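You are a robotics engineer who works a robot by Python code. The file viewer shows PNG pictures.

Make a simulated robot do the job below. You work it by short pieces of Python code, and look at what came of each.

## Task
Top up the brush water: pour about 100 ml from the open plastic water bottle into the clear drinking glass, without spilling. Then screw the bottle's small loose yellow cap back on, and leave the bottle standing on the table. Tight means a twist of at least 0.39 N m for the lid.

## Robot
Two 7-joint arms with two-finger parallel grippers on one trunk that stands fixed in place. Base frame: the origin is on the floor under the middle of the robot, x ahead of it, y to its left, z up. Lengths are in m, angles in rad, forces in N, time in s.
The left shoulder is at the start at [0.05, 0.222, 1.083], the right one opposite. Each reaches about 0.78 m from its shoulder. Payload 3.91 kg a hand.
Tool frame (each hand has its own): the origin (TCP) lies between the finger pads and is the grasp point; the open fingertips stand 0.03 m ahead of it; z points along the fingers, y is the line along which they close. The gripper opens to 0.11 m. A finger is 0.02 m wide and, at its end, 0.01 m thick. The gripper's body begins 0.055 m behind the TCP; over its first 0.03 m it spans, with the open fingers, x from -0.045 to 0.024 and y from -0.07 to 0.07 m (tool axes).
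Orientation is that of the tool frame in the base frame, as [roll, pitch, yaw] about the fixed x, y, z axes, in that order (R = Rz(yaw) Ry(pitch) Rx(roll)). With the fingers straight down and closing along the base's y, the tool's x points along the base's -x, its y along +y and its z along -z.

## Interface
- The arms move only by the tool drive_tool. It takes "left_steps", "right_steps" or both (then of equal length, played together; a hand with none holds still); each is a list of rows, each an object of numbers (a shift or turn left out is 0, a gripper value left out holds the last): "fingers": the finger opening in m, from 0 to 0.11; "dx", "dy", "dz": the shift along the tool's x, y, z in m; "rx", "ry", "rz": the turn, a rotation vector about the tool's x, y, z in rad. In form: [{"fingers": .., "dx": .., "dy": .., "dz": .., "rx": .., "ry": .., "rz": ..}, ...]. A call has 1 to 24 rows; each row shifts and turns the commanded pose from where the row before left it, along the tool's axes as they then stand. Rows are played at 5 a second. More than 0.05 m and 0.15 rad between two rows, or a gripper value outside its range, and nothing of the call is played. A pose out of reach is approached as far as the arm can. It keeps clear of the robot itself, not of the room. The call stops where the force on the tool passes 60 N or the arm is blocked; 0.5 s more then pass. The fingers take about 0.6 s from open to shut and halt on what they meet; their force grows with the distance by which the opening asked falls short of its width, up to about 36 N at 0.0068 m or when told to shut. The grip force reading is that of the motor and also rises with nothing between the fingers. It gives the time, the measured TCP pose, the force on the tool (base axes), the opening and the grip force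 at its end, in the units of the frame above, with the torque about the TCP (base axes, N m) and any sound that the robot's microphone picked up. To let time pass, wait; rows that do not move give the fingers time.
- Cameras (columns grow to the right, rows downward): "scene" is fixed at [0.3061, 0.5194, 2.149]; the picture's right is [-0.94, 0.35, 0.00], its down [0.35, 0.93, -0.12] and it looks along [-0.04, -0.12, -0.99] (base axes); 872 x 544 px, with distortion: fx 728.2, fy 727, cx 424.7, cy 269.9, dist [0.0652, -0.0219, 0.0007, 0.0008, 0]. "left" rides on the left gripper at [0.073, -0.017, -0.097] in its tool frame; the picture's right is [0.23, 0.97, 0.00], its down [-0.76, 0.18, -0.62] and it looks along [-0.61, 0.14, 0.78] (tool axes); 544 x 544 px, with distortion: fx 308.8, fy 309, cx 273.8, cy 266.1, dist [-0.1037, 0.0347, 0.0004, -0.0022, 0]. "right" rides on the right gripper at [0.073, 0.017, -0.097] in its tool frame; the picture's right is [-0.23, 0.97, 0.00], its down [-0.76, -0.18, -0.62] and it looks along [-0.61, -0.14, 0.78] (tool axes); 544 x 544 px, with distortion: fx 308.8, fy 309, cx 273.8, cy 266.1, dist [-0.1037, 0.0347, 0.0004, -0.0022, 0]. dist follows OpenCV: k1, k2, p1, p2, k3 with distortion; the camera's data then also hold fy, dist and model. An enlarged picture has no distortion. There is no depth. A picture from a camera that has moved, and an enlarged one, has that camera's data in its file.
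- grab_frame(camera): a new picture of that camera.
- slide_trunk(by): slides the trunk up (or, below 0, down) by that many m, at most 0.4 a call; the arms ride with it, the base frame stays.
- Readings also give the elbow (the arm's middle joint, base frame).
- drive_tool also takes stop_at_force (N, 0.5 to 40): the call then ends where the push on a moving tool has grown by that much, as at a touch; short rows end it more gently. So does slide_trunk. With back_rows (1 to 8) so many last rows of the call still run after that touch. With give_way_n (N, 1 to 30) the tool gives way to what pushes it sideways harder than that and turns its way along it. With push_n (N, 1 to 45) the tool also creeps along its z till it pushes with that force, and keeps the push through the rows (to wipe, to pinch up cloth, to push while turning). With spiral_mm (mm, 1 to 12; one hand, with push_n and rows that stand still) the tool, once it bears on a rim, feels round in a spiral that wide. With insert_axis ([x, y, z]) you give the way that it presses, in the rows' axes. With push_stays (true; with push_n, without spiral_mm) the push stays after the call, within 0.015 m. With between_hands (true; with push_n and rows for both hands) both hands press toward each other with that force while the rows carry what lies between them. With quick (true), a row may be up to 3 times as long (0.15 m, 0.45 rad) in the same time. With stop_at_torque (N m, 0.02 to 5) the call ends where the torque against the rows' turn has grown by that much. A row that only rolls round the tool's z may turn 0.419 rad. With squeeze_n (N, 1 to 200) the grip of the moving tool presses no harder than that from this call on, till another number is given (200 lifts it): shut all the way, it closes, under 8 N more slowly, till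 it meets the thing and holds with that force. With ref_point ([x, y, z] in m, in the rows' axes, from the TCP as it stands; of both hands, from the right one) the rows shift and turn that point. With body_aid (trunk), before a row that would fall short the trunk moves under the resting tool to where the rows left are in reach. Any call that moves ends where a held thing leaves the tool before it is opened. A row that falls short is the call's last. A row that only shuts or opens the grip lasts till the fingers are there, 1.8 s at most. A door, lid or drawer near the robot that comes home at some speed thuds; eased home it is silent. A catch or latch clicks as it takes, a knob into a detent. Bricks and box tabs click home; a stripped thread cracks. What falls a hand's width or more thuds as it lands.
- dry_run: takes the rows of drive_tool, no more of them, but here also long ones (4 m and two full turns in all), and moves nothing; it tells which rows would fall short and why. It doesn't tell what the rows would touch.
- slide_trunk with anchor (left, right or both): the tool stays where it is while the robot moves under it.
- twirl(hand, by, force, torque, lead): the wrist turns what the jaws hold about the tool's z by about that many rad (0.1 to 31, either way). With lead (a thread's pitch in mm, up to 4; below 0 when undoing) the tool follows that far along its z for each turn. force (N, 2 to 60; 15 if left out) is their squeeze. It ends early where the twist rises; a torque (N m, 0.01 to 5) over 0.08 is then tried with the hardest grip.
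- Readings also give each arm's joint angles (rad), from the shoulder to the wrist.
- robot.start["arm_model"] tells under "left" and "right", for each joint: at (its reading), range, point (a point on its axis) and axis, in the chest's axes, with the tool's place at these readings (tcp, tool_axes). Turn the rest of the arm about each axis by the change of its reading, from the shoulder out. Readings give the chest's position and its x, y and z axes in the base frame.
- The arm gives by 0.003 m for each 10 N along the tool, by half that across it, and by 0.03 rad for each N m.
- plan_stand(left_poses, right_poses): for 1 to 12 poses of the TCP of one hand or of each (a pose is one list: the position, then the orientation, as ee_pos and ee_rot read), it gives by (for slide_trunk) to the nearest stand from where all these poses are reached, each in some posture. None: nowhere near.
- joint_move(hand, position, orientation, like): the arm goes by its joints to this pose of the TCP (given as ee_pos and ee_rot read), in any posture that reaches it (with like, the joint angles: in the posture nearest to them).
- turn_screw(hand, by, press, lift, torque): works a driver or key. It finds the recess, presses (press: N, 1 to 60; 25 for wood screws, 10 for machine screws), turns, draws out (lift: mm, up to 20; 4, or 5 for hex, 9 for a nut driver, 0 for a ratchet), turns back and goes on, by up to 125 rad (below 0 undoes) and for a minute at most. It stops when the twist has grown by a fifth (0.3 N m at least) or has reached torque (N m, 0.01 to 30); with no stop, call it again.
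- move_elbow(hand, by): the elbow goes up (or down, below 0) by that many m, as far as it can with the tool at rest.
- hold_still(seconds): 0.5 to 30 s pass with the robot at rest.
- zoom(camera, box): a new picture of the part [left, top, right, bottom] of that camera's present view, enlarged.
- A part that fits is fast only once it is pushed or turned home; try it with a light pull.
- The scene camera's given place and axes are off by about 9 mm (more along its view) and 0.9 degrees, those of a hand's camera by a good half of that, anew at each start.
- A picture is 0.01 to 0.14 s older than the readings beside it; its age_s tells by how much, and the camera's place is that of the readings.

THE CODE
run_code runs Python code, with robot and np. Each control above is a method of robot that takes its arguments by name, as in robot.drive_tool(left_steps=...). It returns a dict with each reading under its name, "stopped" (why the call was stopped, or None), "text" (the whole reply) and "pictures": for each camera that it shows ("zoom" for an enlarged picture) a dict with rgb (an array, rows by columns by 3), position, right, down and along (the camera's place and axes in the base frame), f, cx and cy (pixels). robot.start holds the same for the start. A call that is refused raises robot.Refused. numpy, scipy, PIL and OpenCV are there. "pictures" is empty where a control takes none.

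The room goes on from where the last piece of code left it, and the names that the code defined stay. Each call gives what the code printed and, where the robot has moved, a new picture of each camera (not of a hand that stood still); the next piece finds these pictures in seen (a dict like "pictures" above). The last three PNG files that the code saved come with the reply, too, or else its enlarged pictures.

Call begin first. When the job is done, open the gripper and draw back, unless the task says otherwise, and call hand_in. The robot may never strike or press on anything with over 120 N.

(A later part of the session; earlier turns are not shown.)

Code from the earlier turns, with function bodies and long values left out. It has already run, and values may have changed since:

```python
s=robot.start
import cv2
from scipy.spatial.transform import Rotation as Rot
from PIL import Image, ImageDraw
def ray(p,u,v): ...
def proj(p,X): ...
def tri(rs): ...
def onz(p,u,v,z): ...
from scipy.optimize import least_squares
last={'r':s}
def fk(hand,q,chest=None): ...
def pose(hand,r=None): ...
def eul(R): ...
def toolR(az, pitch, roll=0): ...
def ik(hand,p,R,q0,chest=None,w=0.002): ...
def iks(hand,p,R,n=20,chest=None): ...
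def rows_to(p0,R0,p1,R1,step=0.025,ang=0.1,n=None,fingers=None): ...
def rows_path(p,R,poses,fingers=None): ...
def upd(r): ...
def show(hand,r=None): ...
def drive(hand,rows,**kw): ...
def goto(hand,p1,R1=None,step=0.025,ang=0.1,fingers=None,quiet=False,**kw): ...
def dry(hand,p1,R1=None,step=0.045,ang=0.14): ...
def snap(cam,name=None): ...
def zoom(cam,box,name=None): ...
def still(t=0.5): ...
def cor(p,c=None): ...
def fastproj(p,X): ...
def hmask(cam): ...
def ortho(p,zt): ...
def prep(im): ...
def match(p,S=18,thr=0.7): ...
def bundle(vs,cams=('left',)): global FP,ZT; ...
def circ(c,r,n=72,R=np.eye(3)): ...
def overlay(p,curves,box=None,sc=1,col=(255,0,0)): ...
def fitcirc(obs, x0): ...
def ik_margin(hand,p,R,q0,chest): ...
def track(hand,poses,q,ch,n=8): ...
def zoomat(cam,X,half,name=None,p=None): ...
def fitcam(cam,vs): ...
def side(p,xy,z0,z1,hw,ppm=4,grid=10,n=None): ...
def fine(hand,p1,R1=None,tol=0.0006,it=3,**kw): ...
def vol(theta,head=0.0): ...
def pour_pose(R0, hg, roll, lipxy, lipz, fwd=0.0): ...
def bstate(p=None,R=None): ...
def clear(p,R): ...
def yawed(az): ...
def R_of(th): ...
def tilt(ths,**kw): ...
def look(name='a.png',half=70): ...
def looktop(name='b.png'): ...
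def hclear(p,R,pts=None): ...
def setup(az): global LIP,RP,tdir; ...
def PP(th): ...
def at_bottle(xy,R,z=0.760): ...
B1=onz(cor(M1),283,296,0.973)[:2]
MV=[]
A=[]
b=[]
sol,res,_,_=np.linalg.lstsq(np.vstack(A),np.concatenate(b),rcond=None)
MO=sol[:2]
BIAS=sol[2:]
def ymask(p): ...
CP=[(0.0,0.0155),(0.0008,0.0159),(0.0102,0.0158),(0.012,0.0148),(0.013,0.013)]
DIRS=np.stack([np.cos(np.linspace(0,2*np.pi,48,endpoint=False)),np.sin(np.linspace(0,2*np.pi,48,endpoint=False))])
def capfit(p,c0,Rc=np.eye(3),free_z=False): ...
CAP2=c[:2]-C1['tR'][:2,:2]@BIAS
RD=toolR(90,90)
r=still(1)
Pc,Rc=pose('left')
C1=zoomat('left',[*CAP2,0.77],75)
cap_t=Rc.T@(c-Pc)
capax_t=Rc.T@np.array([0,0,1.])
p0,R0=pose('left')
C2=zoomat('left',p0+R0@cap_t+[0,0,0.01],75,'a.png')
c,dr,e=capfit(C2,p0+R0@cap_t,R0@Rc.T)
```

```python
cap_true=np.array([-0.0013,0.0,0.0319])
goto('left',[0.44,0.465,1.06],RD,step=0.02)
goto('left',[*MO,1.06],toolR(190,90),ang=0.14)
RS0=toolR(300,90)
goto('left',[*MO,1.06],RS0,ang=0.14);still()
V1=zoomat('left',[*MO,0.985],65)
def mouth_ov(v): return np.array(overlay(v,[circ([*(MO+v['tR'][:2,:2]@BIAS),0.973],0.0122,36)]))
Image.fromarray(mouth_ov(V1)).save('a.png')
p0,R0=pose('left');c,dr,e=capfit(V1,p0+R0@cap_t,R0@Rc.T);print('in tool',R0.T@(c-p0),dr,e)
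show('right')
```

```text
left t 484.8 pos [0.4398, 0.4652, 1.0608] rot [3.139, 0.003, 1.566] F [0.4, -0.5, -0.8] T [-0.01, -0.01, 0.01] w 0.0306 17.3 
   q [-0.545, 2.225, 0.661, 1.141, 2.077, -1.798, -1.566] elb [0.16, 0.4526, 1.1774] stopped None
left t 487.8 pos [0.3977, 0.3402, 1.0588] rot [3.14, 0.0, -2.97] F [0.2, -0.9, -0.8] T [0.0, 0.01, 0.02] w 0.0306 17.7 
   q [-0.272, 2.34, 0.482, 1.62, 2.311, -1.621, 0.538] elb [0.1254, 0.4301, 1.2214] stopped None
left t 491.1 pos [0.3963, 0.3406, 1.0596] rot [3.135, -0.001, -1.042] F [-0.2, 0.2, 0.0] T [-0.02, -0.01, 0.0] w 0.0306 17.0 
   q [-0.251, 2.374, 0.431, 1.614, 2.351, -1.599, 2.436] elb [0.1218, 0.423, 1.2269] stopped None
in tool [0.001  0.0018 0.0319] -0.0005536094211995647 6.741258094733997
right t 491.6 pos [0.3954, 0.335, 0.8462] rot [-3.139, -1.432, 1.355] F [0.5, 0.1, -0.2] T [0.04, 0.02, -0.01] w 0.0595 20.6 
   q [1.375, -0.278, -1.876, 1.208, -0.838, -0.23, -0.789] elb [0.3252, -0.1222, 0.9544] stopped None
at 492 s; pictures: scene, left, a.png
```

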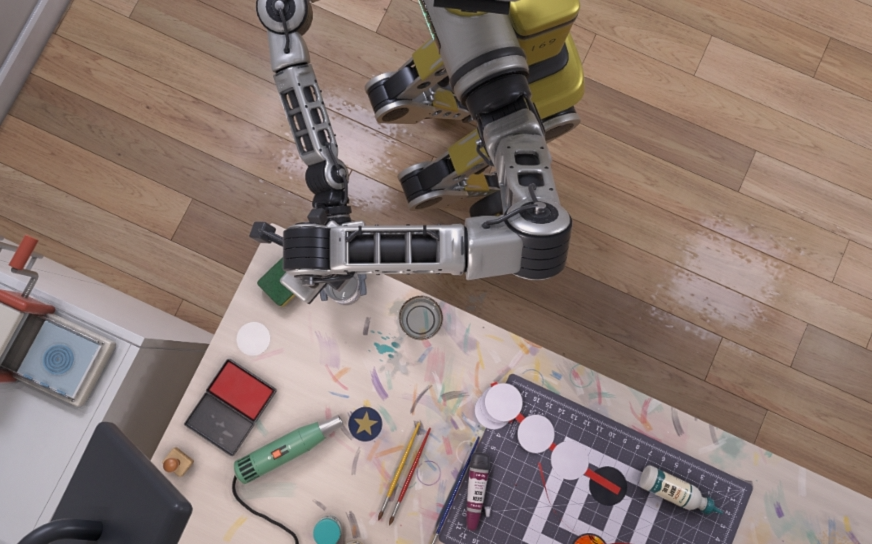

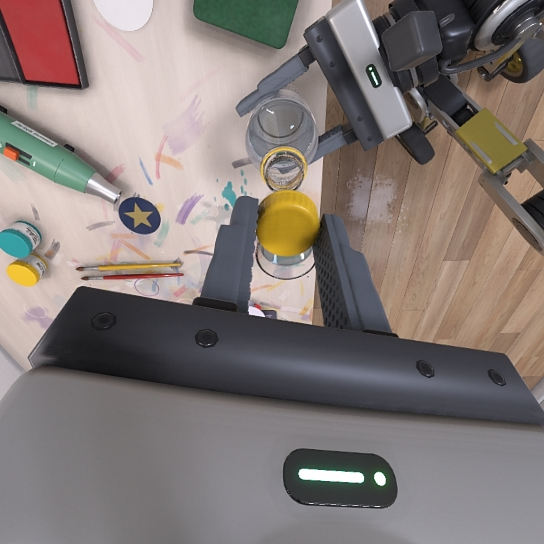

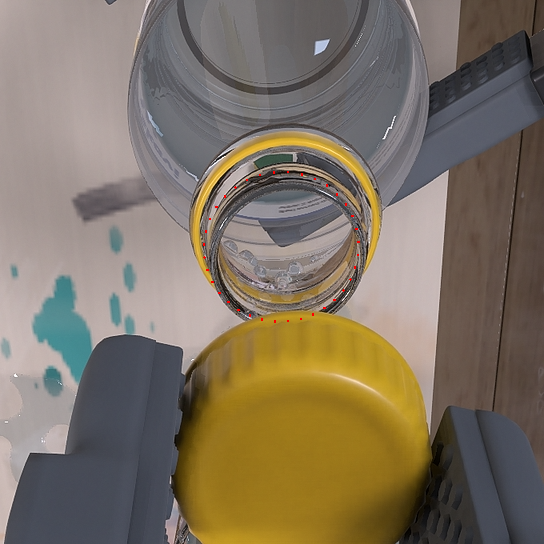

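```python
MO2=np.array([0.3965,0.3408])
RS0=RS0@Rot.from_rotvec(np.cross(capax_t,[0,0,-1.])).as_matrix() if False else RS0
tgt=np.array([*MO2,0.973+0.004])-RS0@cap_true
goto('left',tgt+[0,0,0.012],RS0,step=0.008)
fine('left',tgt,RS0,step=0.004);print(tgt)
V1=zoomat('left',[*MO,0.975],60)
p0,R0=pose('left');cb=p0+R0@cap_true;print('cap bottom',cb)
bi=R0[:2,:2]@BIAS
overlay(V1,[circ([*(cb[:2]+bi),0.9605],0.0157,36),circ([*(cb[:2]+bi),0.9565],0.0165,36),circ([*(cb[:2]+bi),cb[2]],0.0158,36)],sc=1.5).save('a.png')
```

```text
left t 492.9 pos [0.3966, 0.3398, 1.0213] rot [-3.141, 0.007, -1.052] F [-1.2, -0.2, -0.6] T [0.03, 0.0, 0.03] w 0.0306 17.3 
   q [-0.269, 2.339, 0.396, 1.712, 2.297, -1.501, 2.466] elb [0.1249, 0.4302, 1.2187] stopped None
left t 496.8 pos [0.3968, 0.3395, 1.007] rot [3.135, 0.0, -1.052] F [-0.3, -1.1, 0.2] T [-0.03, 0.01, -0.02] w 0.0306 17.0 
   q [-0.281, 2.321, 0.382, 1.742, 2.283, -1.468, 2.475] elb [0.1247, 0.4327, 1.2154] stopped None
[0.3972 0.3397 1.0089]
cap bottom [0.396  0.3405 0.9751]
at 497 s; pictures: scene, left, a.png
```

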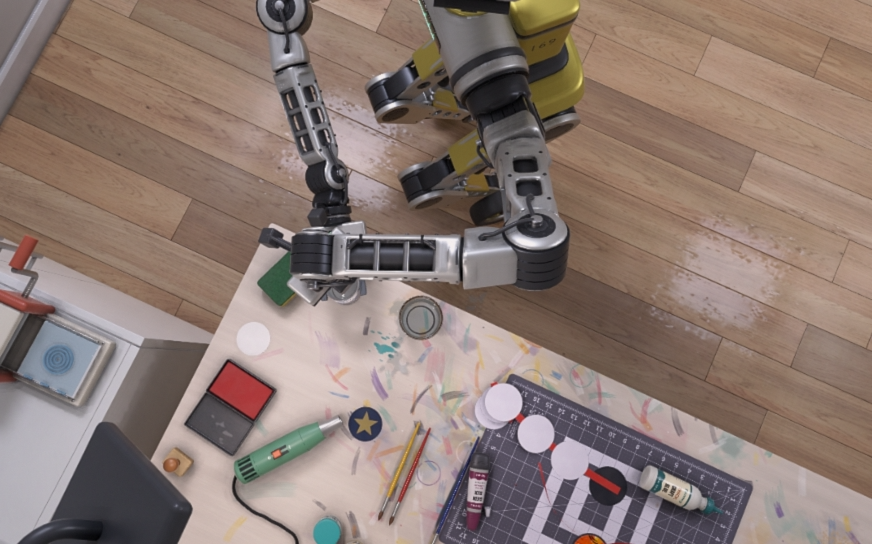

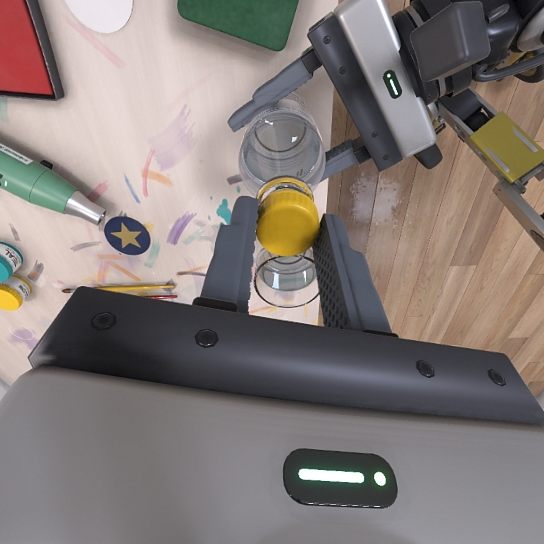

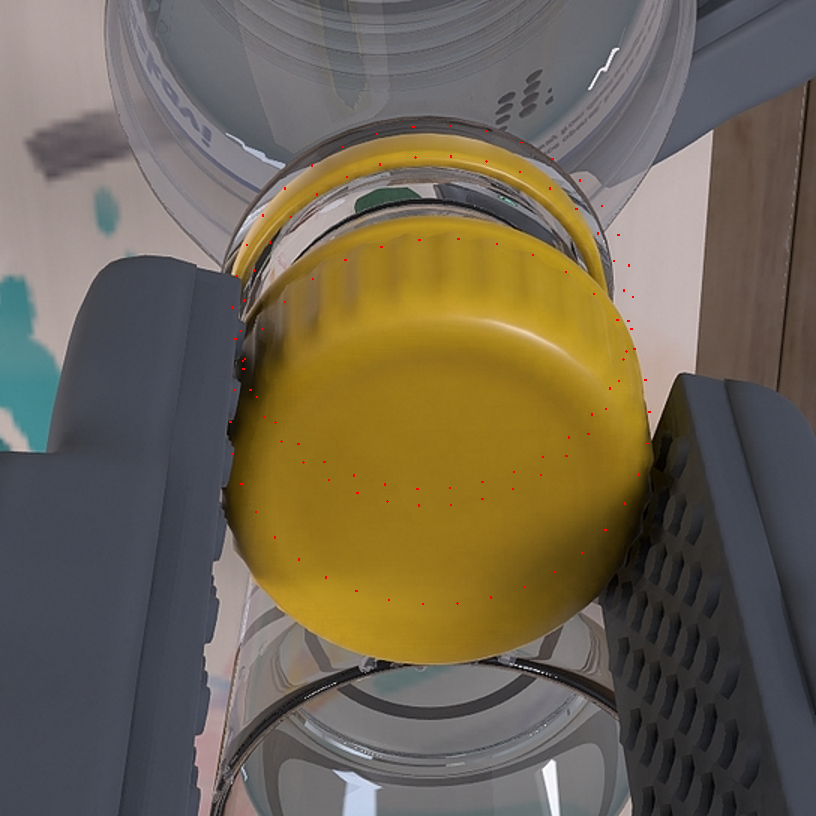

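```python
p0,R0=pose('left');tgt=p0+R0@np.array([0,-0.0009,0])
drive('left',rows_to(p0,R0,tgt,RS0,n=2));still();show('left')
r=drive('left',[dict(dz=0.001)]*14,stop_at_force=3);r=still(2);show('left');print(r['left_mean force'],r['right_mean force'])
p0,R0=pose('left');cb=p0+R0@cap_true;print('cap bottom',cb)
V1=zoomat('left',[*MO,0.972],60,'a.png')
```

```text
left t 498.1 pos [0.3988, 0.3392, 1.0076] rot [-3.134, -0.003, -1.042] F [-0.6, -0.1, -0.4] T [0.01, 0.0, 0.02] w 0.0306 16.8 
   q [-0.276, 2.323, 0.38, 1.747, 2.276, -1.457, 2.489] elb [0.125, 0.4342, 1.2172] stopped None
STOPPED stopped in row 11 (left hand): the force on the tool changed by as much as was asked; the commanded pose now lies on the row's line, as far along as the tool got
left t 502.8 pos [0.3971, 0.3397, 0.9991] rot [-3.139, -0.001, -1.044] F [0.0, 0.0, -0.3] T [-0.05, 0.11, -0.02] w 0.0306 16.9 
   q [-0.279, 2.313, 0.37, 1.766, 2.265, -1.44, 2.496] elb [0.1267, 0.4374, 1.2114] stopped None
[-0.42, 0.62, 0.49] [0.58, -0.22, 0.13]
cap bottom [0.3965 0.3408 0.9672]
at 503 s; pictures: scene, left, a.png
```

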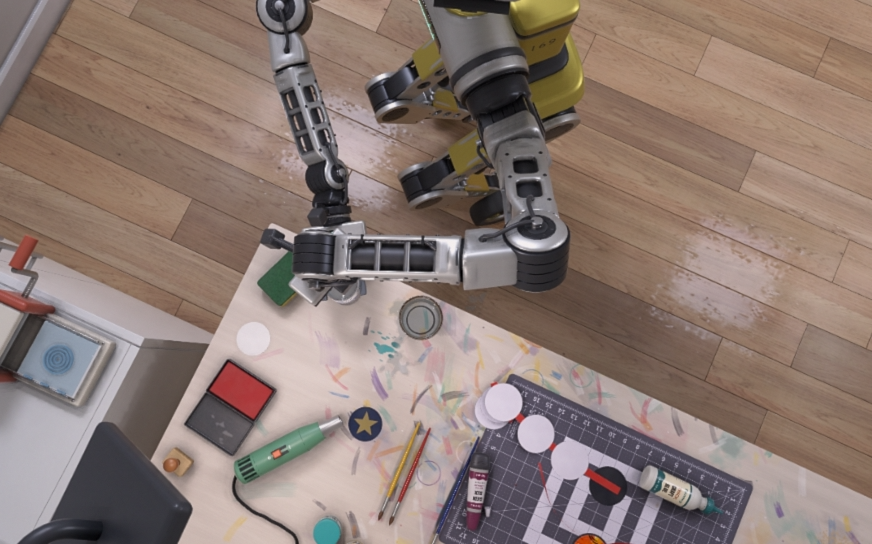

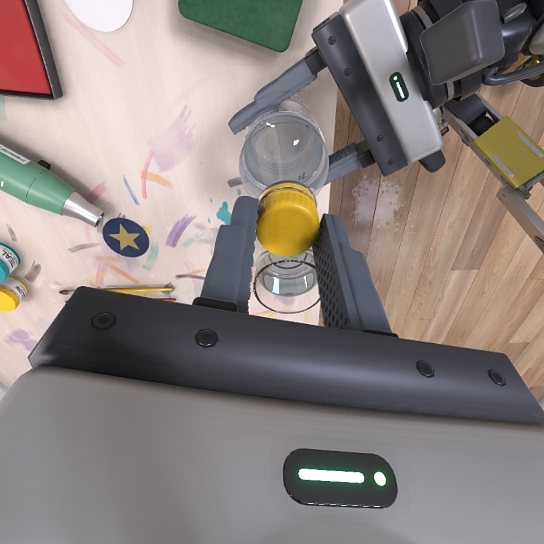

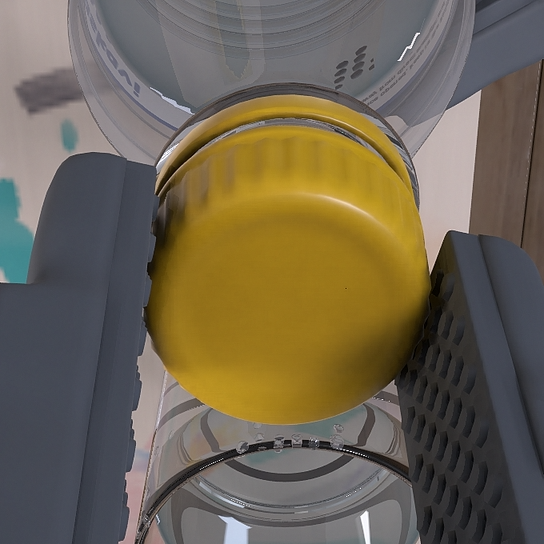

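```python
def turn(ang,step=0.12,tq=0.15,push=4,**kw):
    n=max(1,int(round(abs(ang)/step)))
    r=upd(robot.drive_tool(left_steps=[dict(rz=ang/n)]*n,ref_point=[float(cap_true[0]),0,0.025],push_n=push,stop_at_torque=tq,**kw))
    show('left');p0,R0=pose('left');print('   cap bottom',p0+R0@cap_true,'right F,T',r['right_wrist_force'],r['right_wrist_torque'],[l for l in r['text'].split('\n') if 'sound' in l or 'heard' in l])
    return r
r=turn(1.0)
if not r['stopped']: r=turn(1.0)
V1=zoomat('left',[*MO,0.972],60,'a.png');print(r['text'])
```

```text
left t 504.9 pos [0.3967, 0.3395, 0.9985] rot [-3.138, 0.006, -2.042] F [1.1, 0.5, 2.6] T [-0.02, 0.09, 0.0] w 0.0306 17.6 
   q [-0.36, 2.208, 0.531, 1.772, 2.162, -1.532, 1.573] elb [0.1288, 0.4578, 1.1881] stopped None
   cap bottom [0.3975 0.3408 0.9666] right F,T [-1.6, -0.7, -0.5] [0.06, -0.16, -0.04] []
left t 506.9 pos [0.3963, 0.339, 0.9976] rot [3.138, 0.012, -3.043] F [2.1, -0.3, 3.3] T [0.05, 0.06, 0.04] w 0.0306 18.1 
   q [-0.431, 2.138, 0.658, 1.778, 2.093, -1.597, 0.618] elb [0.1374, 0.4691, 1.1661] stopped None
   cap bottom [0.398  0.3393 0.9657] right F,T [-3.0, 2.2, -0.3] [-0.09, -0.28, 0.0] []
t: 506.9
left_ee_pos: [0.3963, 0.339, 0.9976]
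left_ee_rot: [3.138, 0.012, -3.043]
left_wrist_force: [2.1, -0.3, 3.3]
left_wrist_torque: [0.05, 0.06, 0.04]
left_grip_width: 0.0306
left_grip_force: 18.1
left_joint angles: [-0.431, 2.138, 0.658, 1.778, 2.093, -1.597, 0.618]
left_elbow: [0.1374, 0.4691, 1.1661]
right_ee_pos: [0.3952, 0.335, 0.8472]
right_ee_rot: [3.07, -1.43, 1.431]
right_wrist_force: [-3.0, 2.2, -0.3]
right_wrist_torque: [-0.09, -0.28, 0.0]
right_grip_width: 0.0595
right_grip_force: 20.6
right_joint angles: [1.382, -0.279, -1.883, 1.211, -0.833, -0.236, -0.794]
right_elbow: [0.3261, -0.1226, 0.9634]
left joints allow a turn about the tool's z of: [3.665, -2.618]
trunk travel left (down, up): [-0.262, 0.22]
chest position: [-0.0015, -0.0009, 1.0203]
chest axes: [[1.0, 0.0, 0.0002], [0.0, 1.0, 0.0002], [-0.0002, -0.0002, 1.0]]
at 507 s; pictures: scene, right, left, a.png
```

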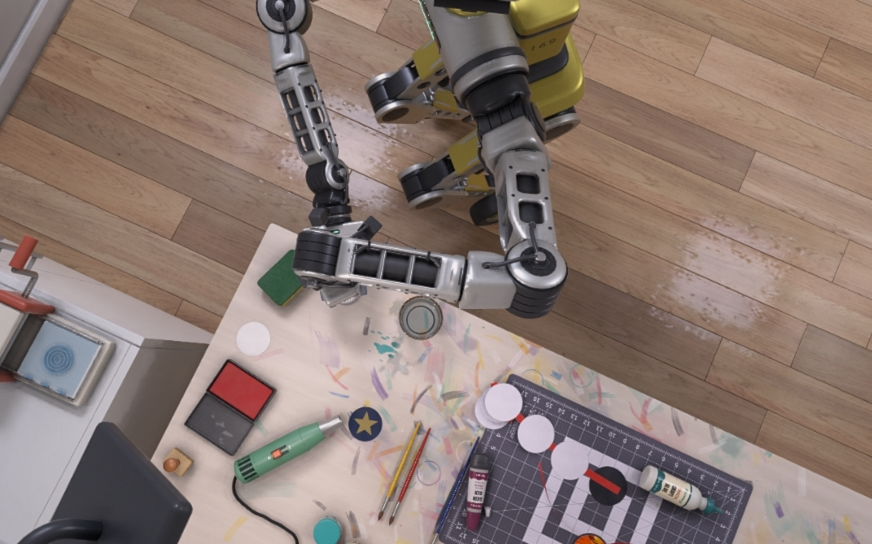

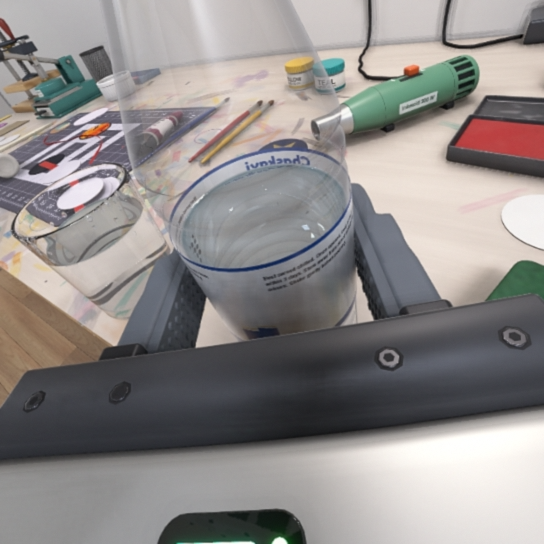

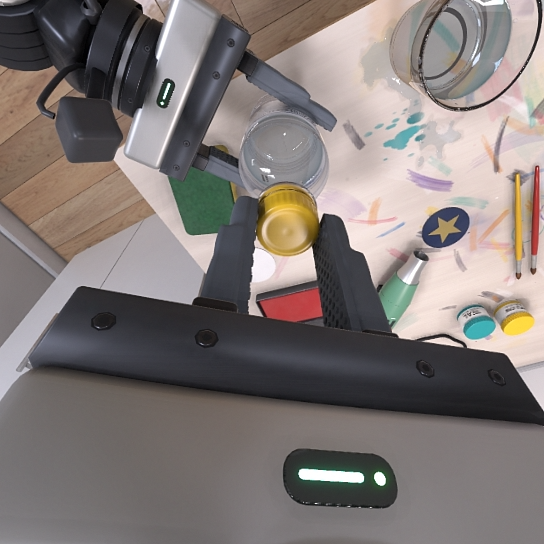

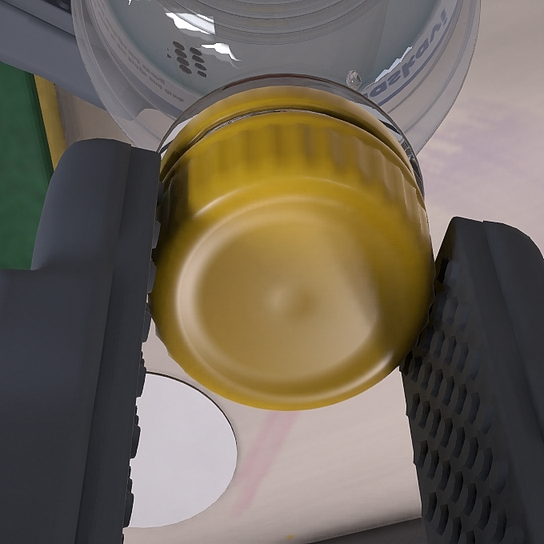

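```python
def turn(ang,step=0.1,tq=0.15,push=4,shift=(0,0),**kw):
    n=max(1,int(round(abs(ang)/step)));p0,R0=pose('left');rows=[]
    for i in range(n):
        d=(R0@Rot.from_rotvec([0,0,ang*i/n]).as_matrix()).T@np.array([shift[0],shift[1],0])/n
        rows.append(dict(rz=ang/n,dx=float(d[0]),dy=float(d[1])))
    r=upd(robot.drive_tool(left_steps=rows,push_n=push,stop_at_torque=tq,**kw))
    st=r['stopped'];show('left');p0,R0=pose('left');print('   cap bottom',p0+R0@cap_true,'right F,T',r['right_wrist_force'],r['right_wrist_torque'],[l for l in r['text'].split('\n') if 'sound' in l or 'heard' in l])
    return r
def sidef():
    r=still(1);f=(np.array(r['left_mean force']));print('   mean F',f,r['right_mean force'],'Tz',r['left_wrist_torque'][2],r['right_wrist_torque'][2]);return f[:2]
for i in range(3):
    f=sidef();r=turn(1.0,shift=np.clip(f*0.0003,-0.001,0.001))
    if r['stopped']:break
sidef()
V1=zoomat('left',[*MO,0.970],60,'a.png')
```

```text
mean F [ 2.35 -0.32  4.  ] [-3.15, 0.21, -0.03] Tz -0.01 -0.02
left t 510.3 pos [0.3955, 0.3388, 0.9979] rot [3.127, 0.008, 2.238] F [2.5, -1.3, 3.5] T [0.01, -0.1, 0.05] w 0.0306 17.7 
   q [-0.499, 2.093, 0.761, 1.782, 2.047, -1.642, -0.358] elb [0.1416, 0.4746, 1.1529] stopped None
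   cap bottom [0.3968 0.3379 0.966 ] right F,T [-3.0, 0.3, -0.1] [-0.14, -0.22, -0.03] []
   mean F [ 2.27 -1.12  2.73] [-3.0, 0.96, 0.05] Tz 0.05 0.01
left t 513.8 pos [0.3972, 0.3393, 0.998] rot [3.131, -0.001, 1.239] F [0.0, -1.2, 5.2] T [-0.12, 0.09, 0.07] w 0.0306 17.5 
   q [-0.564, 2.07, 0.846, 1.777, 2.019, -1.677, -1.34] elb [0.1437, 0.4744, 1.1414] stopped None
   cap bottom [0.3971 0.338  0.9661] right F,T [-1.5, 2.2, -0.4] [-0.09, 0.02, -0.04] []
   mean F [-0.12 -1.7   4.58] [-0.96, 1.88, -0.2] Tz 0.04 0.0
left t 516.3 pos [0.397, 0.3397, 0.9978] rot [3.131, -0.007, 0.886] F [0.9, -0.6, 0.6] T [0.0, -0.07, -0.31] w 0.0306 17.8 
   q [-0.578, 2.061, 0.867, 1.778, 2.012, -1.686, -1.689] elb [0.1446, 0.4792, 1.1423] stopped stopped in row 5 (left hand): the torque grew by the amount asked; the commanded pose is now the measured one
   cap bottom [0.3966 0.3387 0.9659] right F,T [1.2, -0.3, -0.2] [-0.01, -0.03, 0.28] []
   mean F [-0.4  -0.3   0.21] [0.92, 0.6, -0.16] Tz -0.29 0.27
at 517 s; pictures: scene, right, left, a.png
```

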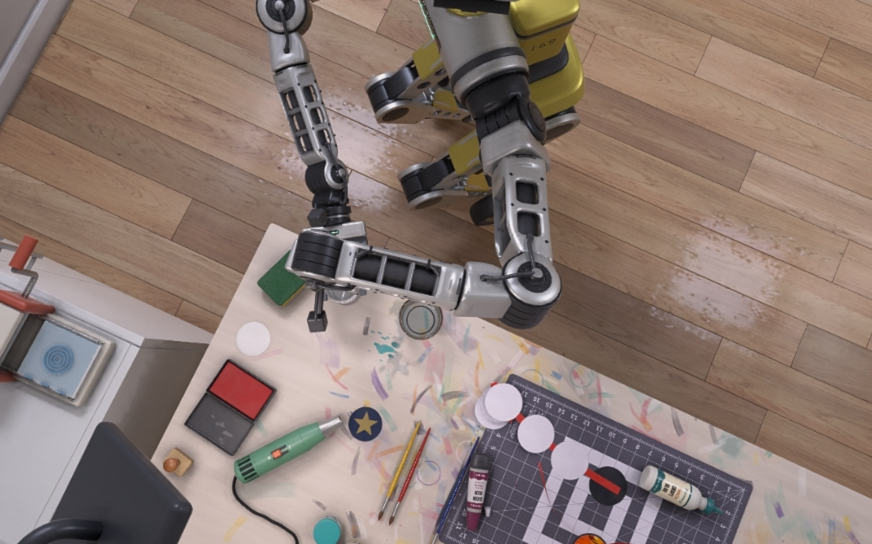

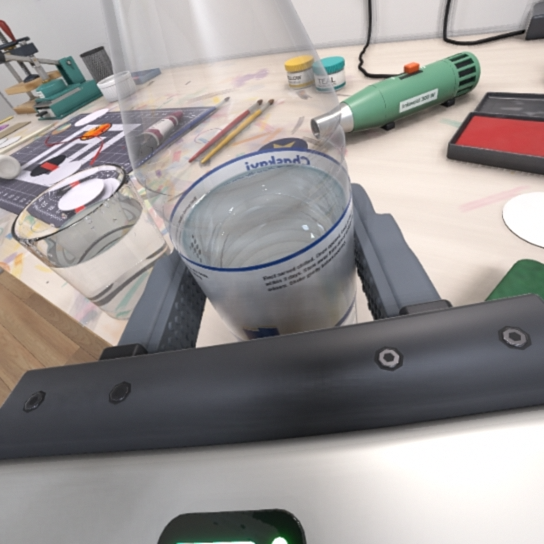

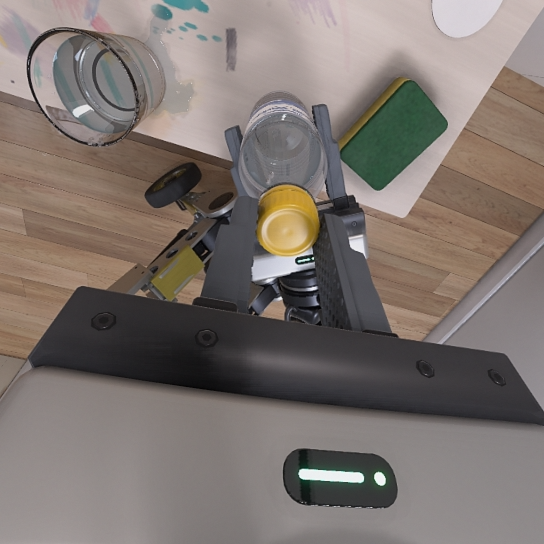

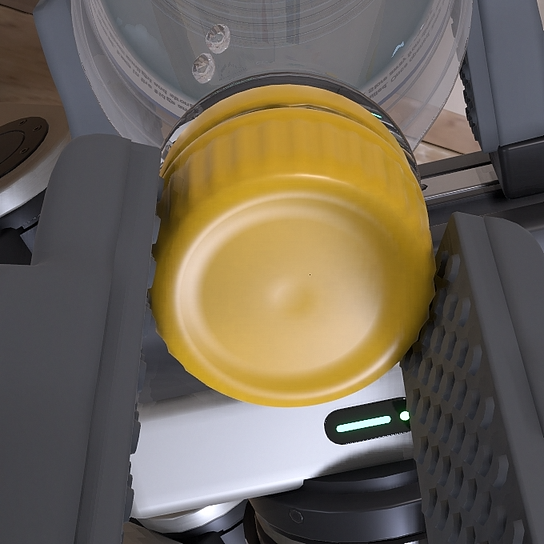

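```python
def tz(n=4):
    a=[];b=[]
    for i in range(n):
        r=still(0.5);a.append(r['left_wrist_torque'][2]);b.append(r['right_wrist_torque'][2])
    return round(float(np.mean(a)),3),round(float(np.mean(b)),3)
drive('left',[dict(rz=0.01)]);print(tz(),last['r']['left_ee_rot'])
drive('left',[dict(fingers=0.0)],squeeze_n=200);show('left');print(tz())
for i in range(14):
    r=drive('left',[dict(rz=0.01),dict(rz=0.01)]);t=tz(2)
    print(i,t,last['r']['left_ee_rot'][2],last['r']['left_ee_pos'],last['r']['left_wrist_force'],[l for l in r['text'].split('\n') if 'sound' in l or 'heard' in l])
    if t[0]>0.3:break
V1=zoomat('left',[*MO,0.970],60,'a.png')
```

```text
(-0.143, 0.145) [3.134, -0.007, 0.882]
left t 520.3 pos [0.397, 0.3397, 0.9978] rot [3.134, -0.007, 0.88] F [-0.6, -0.3, -0.3] T [0.01, 0.02, -0.04] w 0.0305 35.1 
   q [-0.578, 2.061, 0.867, 1.778, 2.012, -1.686, -1.695] elb [0.1445, 0.4813, 1.1422] stopped None
(-0.055, 0.073)
0 (0.225, -0.185) 0.864 [0.3972, 0.3398, 0.9978] [1.9, -0.7, -0.2] []
1 (0.305, -0.3) 0.84 [0.3973, 0.3398, 0.9978] [0.5, -0.2, 0.8] []
at 526 s; pictures: scene, a.png
```

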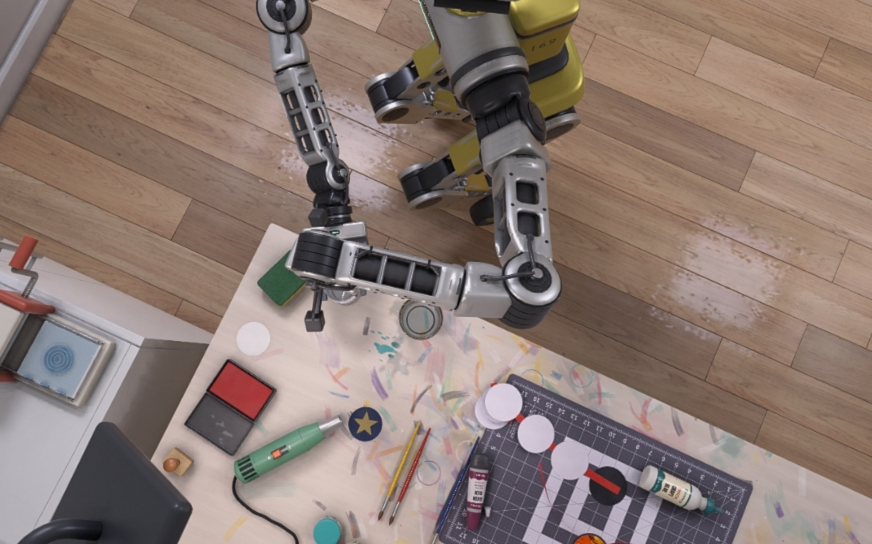

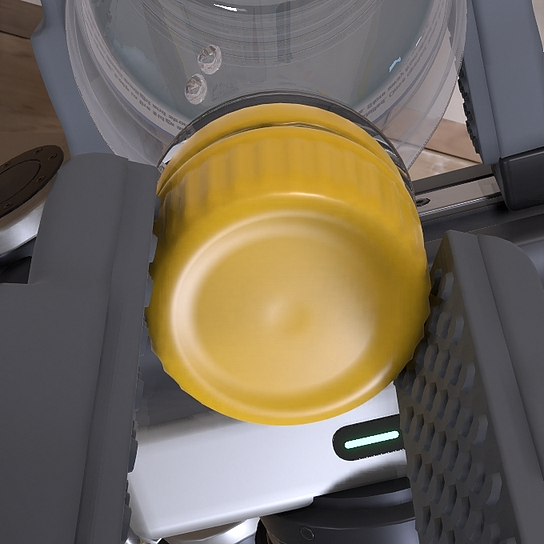

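```python
ra=snap('right');la=zoom('left',[230,160,350,280])
for i in range(16):
    r=drive('left',[dict(rz=0.01),dict(rz=0.01)]);t=tz(2)
    print(i,t,last['r']['left_ee_rot'][2],last['r']['left_ee_pos'],last['r']['left_wrist_force'],[l for l in r['text'].split('\n') if 'sound' in l or 'heard' in l])
    if (t[0]-t[1])/2>0.49:break
print(tz(4))
rb=snap('right');lb=zoom('left',[230,160,350,280])
Image.fromarray(np.vstack([np.hstack([ra['rgb'][:400],rb['rgb'][:400]]),np.hstack([la['rgb'],lb['rgb']])])).save('a.png')
```

```text
0 (0.34, -0.315) 0.821 [0.3973, 0.3398, 0.9978] [1.4, 0.6, -1.2] []
1 (0.36, -0.34) 0.804 [0.3974, 0.3398, 0.9978] [1.7, -0.5, 0.5] []
2 (0.385, -0.36) 0.783 [0.3974, 0.3398, 0.9978] [0.9, -0.7, 0.9] []
3 (0.42, -0.4) 0.761 [0.3975, 0.3398, 0.9977] [0.6, -0.6, -0.6] []
4 (0.44, -0.44) 0.744 [0.3975, 0.3398, 0.9977] [1.5, 0.9, 0.0] []
5 (0.495, -0.465) 0.722 [0.3976, 0.3397, 0.9977] [0.0, 0.2, 0.0] []
6 (0.51, -0.505) 0.704 [0.3977, 0.3397, 0.9977] [1.3, 0.6, -0.5] []
(0.467, -0.487)
at 539 s; pictures: scene, left, a.png
```

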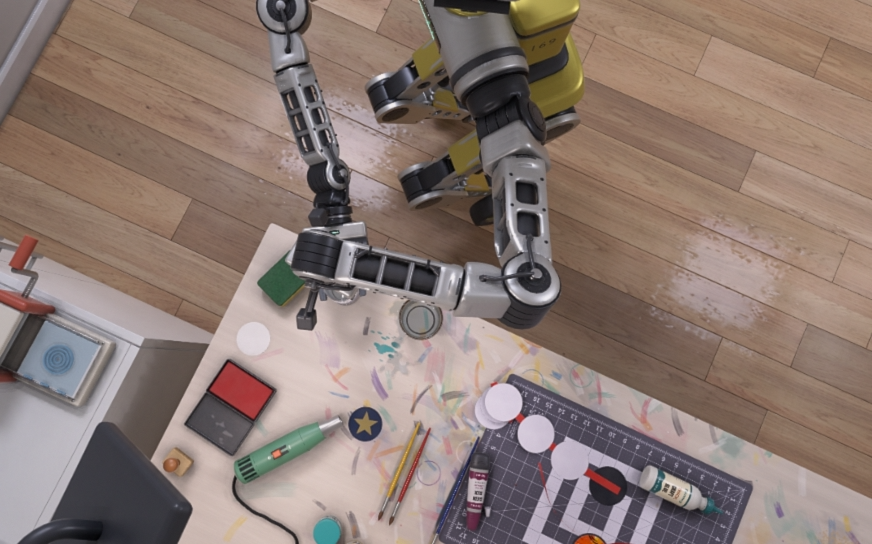

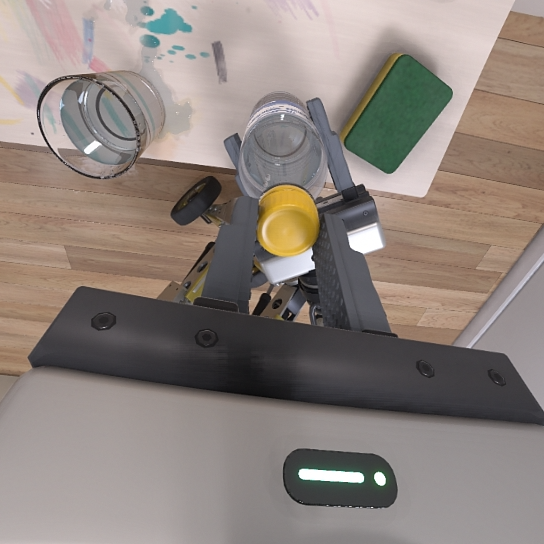

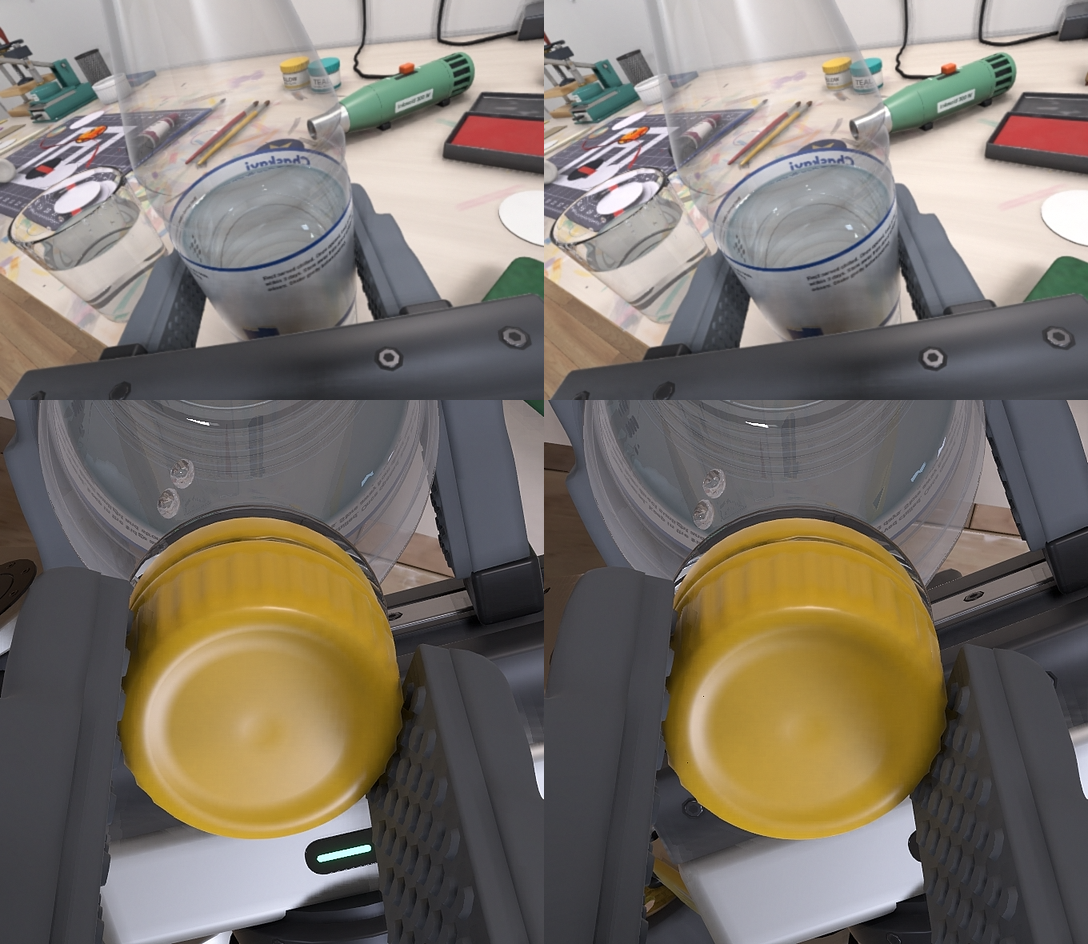

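```python
r=drive('left',[dict(rz=0.01),dict(rz=0.01),dict(rz=0.008)]);print(tz(4),r['text'][-200:])
drive('right',[dict(fingers=0.063),dict(fingers=0.07),dict(fingers=0.08),dict(fingers=0.095)]);r=still(1);show('right');show('left');print(r['left_mean force'])
p0,R0=pose('right')
goto('right',p0-0.11*R0[:,2],R0,step=0.012)
goto('right',[0.33,0.17,0.92],toolR(72,-15,0));still()
SC=zoomat('right',[*MO2,0.965],45);side(SC,MO2,0.935,0.995,0.035,10,5).save('a.png')
```

```text
(0.48, -0.44)  the tool's z of: [1.047, -5.236]
trunk travel left (down, up): [-0.262, 0.221]
chest position: [-0.0015, -0.0009, 1.0203]
chest axes: [[1.0, 0.0, 0.0003], [0.0, 1.0, 0.0002], [-0.0003, -0.0002, 1.0]]
right t 544.2 pos [0.3961, 0.3349, 0.8456] rot [3.114, -1.426, 1.376] F [0.1, -0.1, 0.4] T [0.0, -0.02, -0.01] w 0.0949 0.0 
   q [1.393, -0.284, -1.895, 1.21, -0.806, -0.246, -0.794] elb [0.3243, -0.1196, 0.9647] stopped None
left t 544.2 pos [0.3975, 0.3405, 0.9965] rot [3.135, -0.012, 0.671] F [0.2, 0.0, -0.4] T [0.04, 0.0, 0.01] w 0.0306 35.4 
   q [-0.588, 2.058, 0.881, 1.778, 2.007, -1.693, -1.901] elb [0.1448, 0.4781, 1.139] stopped None
[0.61, -0.18, 0.05]
right t 546.8 pos [0.3747, 0.2285, 0.8623] rot [3.11, -1.426, 1.381] F [0.1, -0.5, -1.0] T [-0.01, -0.01, 0.0] w 0.0949 0.0 
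   q [1.553, 0.049, -1.988, 1.733, -0.688, -0.433, -0.88] elb [0.3476, -0.2188, 1.0073] stopped None
right t 548.2 pos [0.3306, 0.168, 0.9202] rot [-0.027, -1.308, -1.856] F [0.3, -1.0, 0.7] T [0.03, 0.01, 0.0] w 0.0949 0.2 
   q [1.33, 0.251, -1.901, 2.016, -1.077, -0.77, -0.883] elb [0.3319, -0.2786, 0.9467] stopped None
at 549 s; pictures: scene, right, a.png
```

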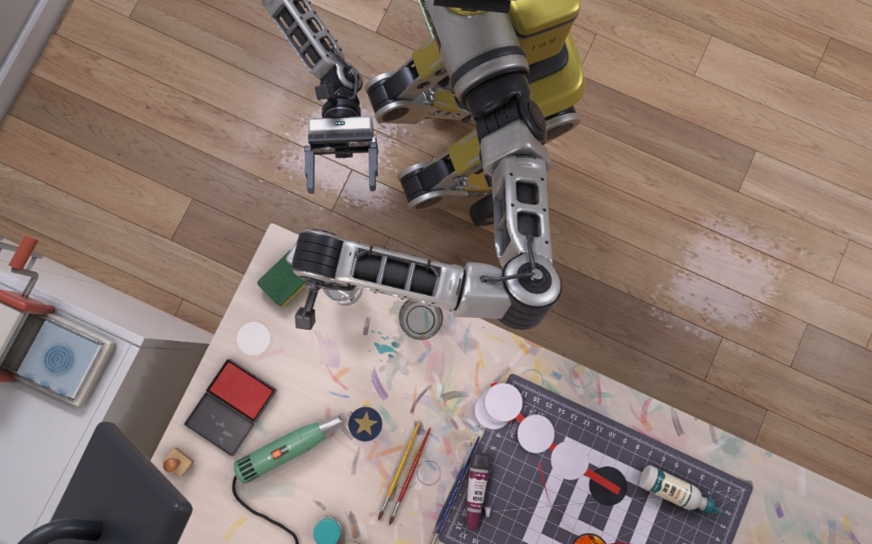

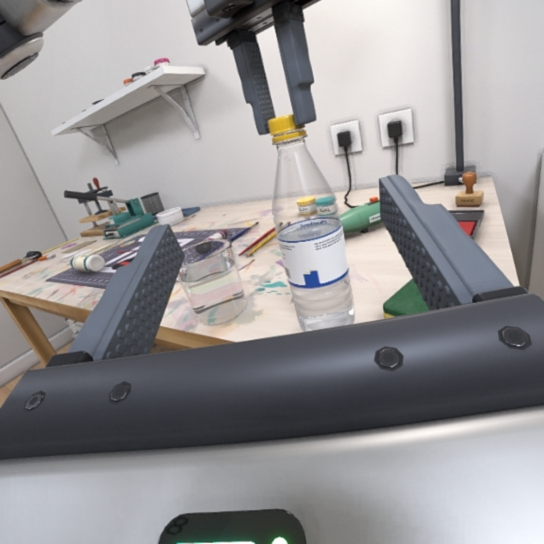

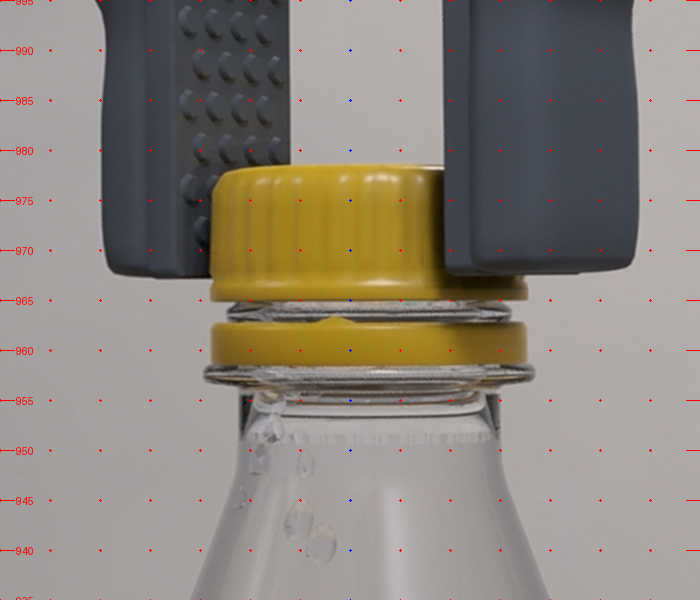

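```python
print([ (k,v) for k,v in last['r'].items() if k not in s and k not in('pictures','text')])
lc=zoom('left',[230,160,350,280])
Image.fromarray(np.hstack([la['rgb'],lb['rgb'],lc['rgb']])).save('a.png')
```

```text
[('left_mean force', [0.23, 0.16, -0.07]), ('right_mean force', [-0.02, -0.22, 0.04]), ("left joints allow a turn about the tool's z of", [1.047, -5.236]), ("right joints allow a turn about the tool's z of", [6.283, -2.793]), ('left hand out of reach, approached as far as the arm can', 'row 1'), ('right hand out of reach, approached as far as the arm can', 'row 1'), ('stopped in row 5 (left hand)', 'the torque grew by the amount asked; the commanded pose is now the measured one'), ('stopped in row 12 (left hand)', "the force on the tool changed by as much as was asked; the commanded pose now lies on the row's line, as far along as the tool got"), ('stopped in row 11 (left hand)', "the force on the tool changed by as much as was asked; the commanded pose now lies on the row's line, as far along as the tool got")]
at 549 s; pictures: a.png
```

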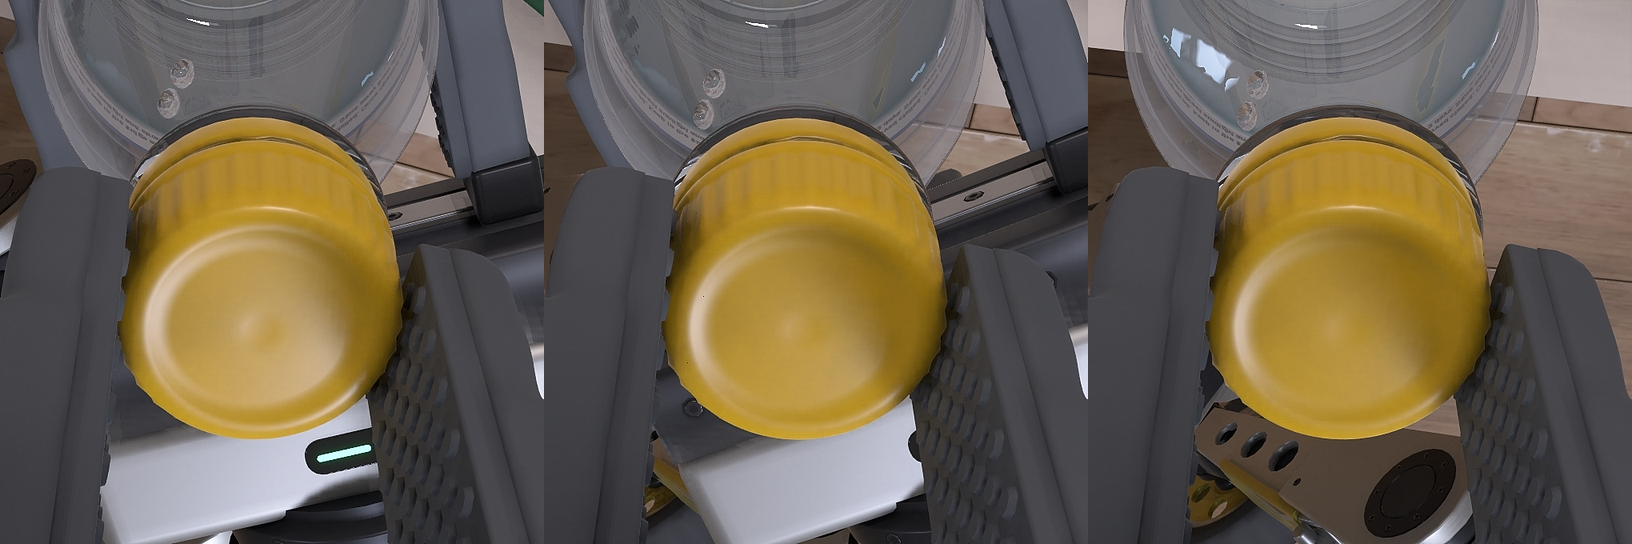

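```python
Pk,Rk=pose('left')
goto('left',Pk+[0,0,0.035],Rk,step=0.005);r=still(2);print(r['left_mean force'])
BF=np.array([0.308,0.555])
Rm=Rot.from_rotvec([0,0,np.radians(25)]).as_matrix()@Rk;Rf=Rot.from_rotvec([0,0,np.radians(46)]).as_matrix()@Rk
dry('left',[*BF,Pk[2]+0.035],Rf)
if r['left_mean force'][2]<-2.5:
    goto('left',[0.39,0.49,Pk[2]+0.04],Rm,step=0.008,stop_at_force=4)
zoomat('scene',[0.34,0.50,0.80],70,'a.png');snap('right','b.png');
```

```text
left t 550.7 pos [0.3979, 0.3396, 1.0313] rot [3.135, -0.012, 0.671] F [0.0, 0.1, -3.0] T [0.02, -0.02, -0.02] w 0.0306 34.3 
   q [-0.55, 2.1, 0.902, 1.71, 2.054, -1.756, -1.922] elb [0.1442, 0.4713, 1.1556] stopped None
[-0.04, 0.08, -3.42]
every row is in reach
left t 559.1 pos [0.3891, 0.4907, 1.0357] rot [3.136, -0.006, 1.111] F [0.4, 1.4, -4.1] T [0.0, 0.01, 0.0] w 0.0306 35.0 
   q [-0.429, 1.957, 0.74, 1.382, 1.874, -1.888, -1.953] elb [0.1146, 0.491, 1.1289] stopped None
at 559 s; pictures: scene, left, a.png, b.png
```

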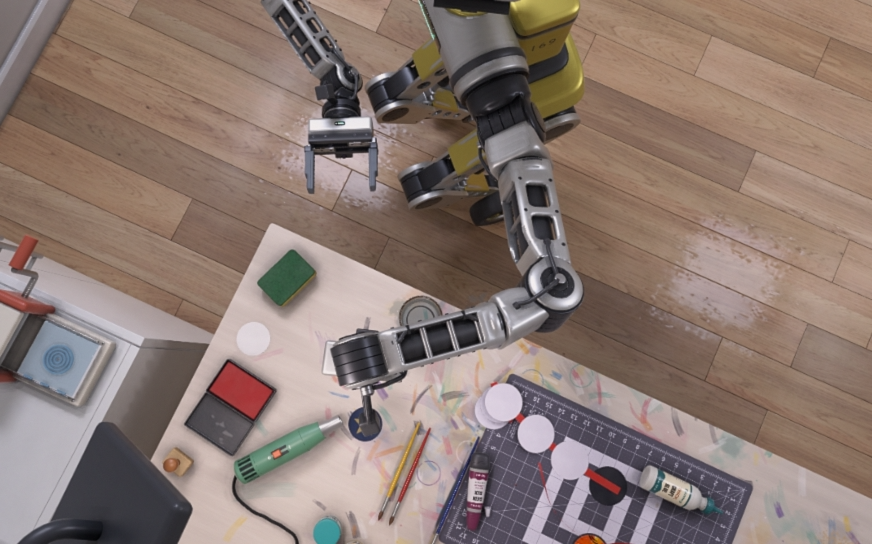

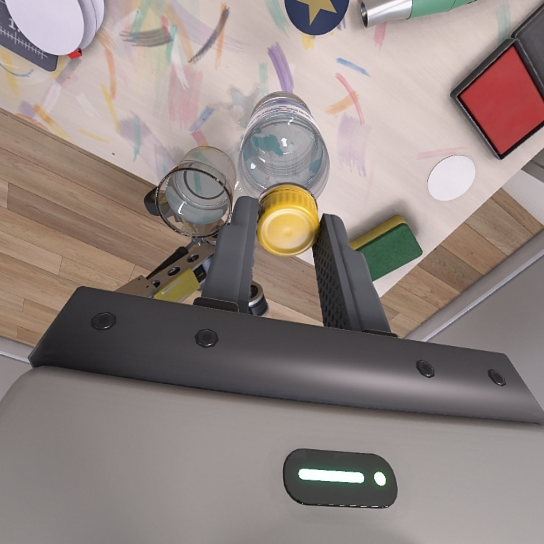

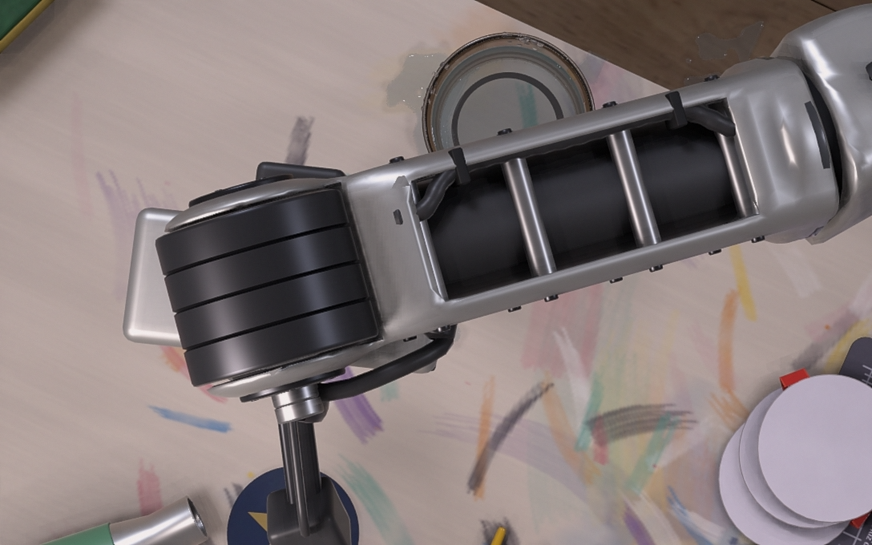

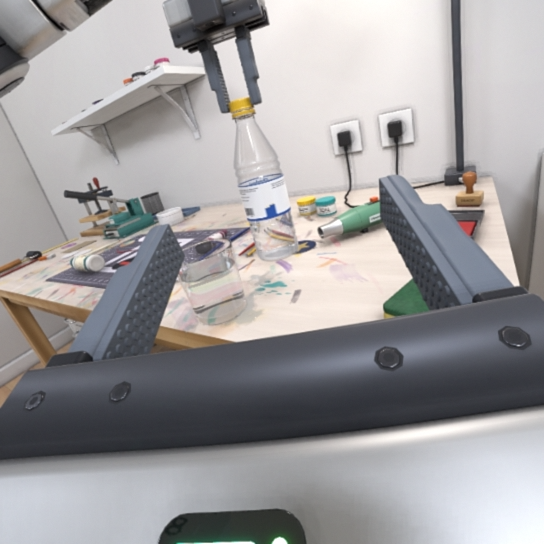

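```python
goto('left',[*BF,Pk[2]+0.035],Rf,step=0.008,stop_at_force=4)
fine('left',np.array([*BF,Pk[2]+0.008]),Rf,step=0.005,it=2)
r=drive('left',[dict(dz=0.001)]*12,stop_at_force=3);r=still(1);show('left');print(r['left_mean force'])
for i in range(4):
    if r['left_mean force'][2]>-1.5:break
    drive('left',[dict(dz=0.0004),dict(dz=0.0004)]);r=still(1);print(r['left_ee_pos'],r['left_mean force'])
zb=zoomat('right',[*BF,0.87],100);side(zb,BF,0.745,0.995,0.06,3).save('a.png')
```

```text
left t 563.9 pos [0.3084, 0.5544, 1.0328] rot [3.139, -0.012, 1.468] F [-0.1, -0.9, -3.3] T [0.02, 0.04, 0.04] w 0.0306 34.8 
   q [0.269, 1.854, 0.098, 1.449, 1.803, -1.96, -1.773] elb [0.0475, 0.5072, 1.1081] stopped None
left t 567.0 pos [0.3095, 0.5546, 1.0043] rot [3.134, -0.01, 1.478] F [0.5, 1.0, -2.6] T [0.0, 0.02, 0.03] w 0.0306 34.6 
   q [0.363, 1.937, -0.173, 1.515, 1.899, -1.782, -1.782] elb [0.0332, 0.5024, 1.1272] stopped None
STOPPED stopped in row 12 (left hand): the force on the tool changed by as much as was asked; the commanded pose now lies on the row's line, as far along as the tool got
left t 570.8 pos [0.3083, 0.5553, 0.9964] rot [3.134, -0.01, 1.478] F [1.0, 0.1, -1.5] T [-0.02, -0.02, 0.0] w 0.0306 34.6 
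   q [0.391, 1.925, -0.208, 1.531, 1.887, -1.77, -1.778] elb [0.0288, 0.5052, 1.1218] stopped None
[0.53, -0.05, -2.44]
[0.3059, 0.553, 0.9955] [0.08, -0.21, 0.0]
at 573 s; pictures: scene, left, a.png
```

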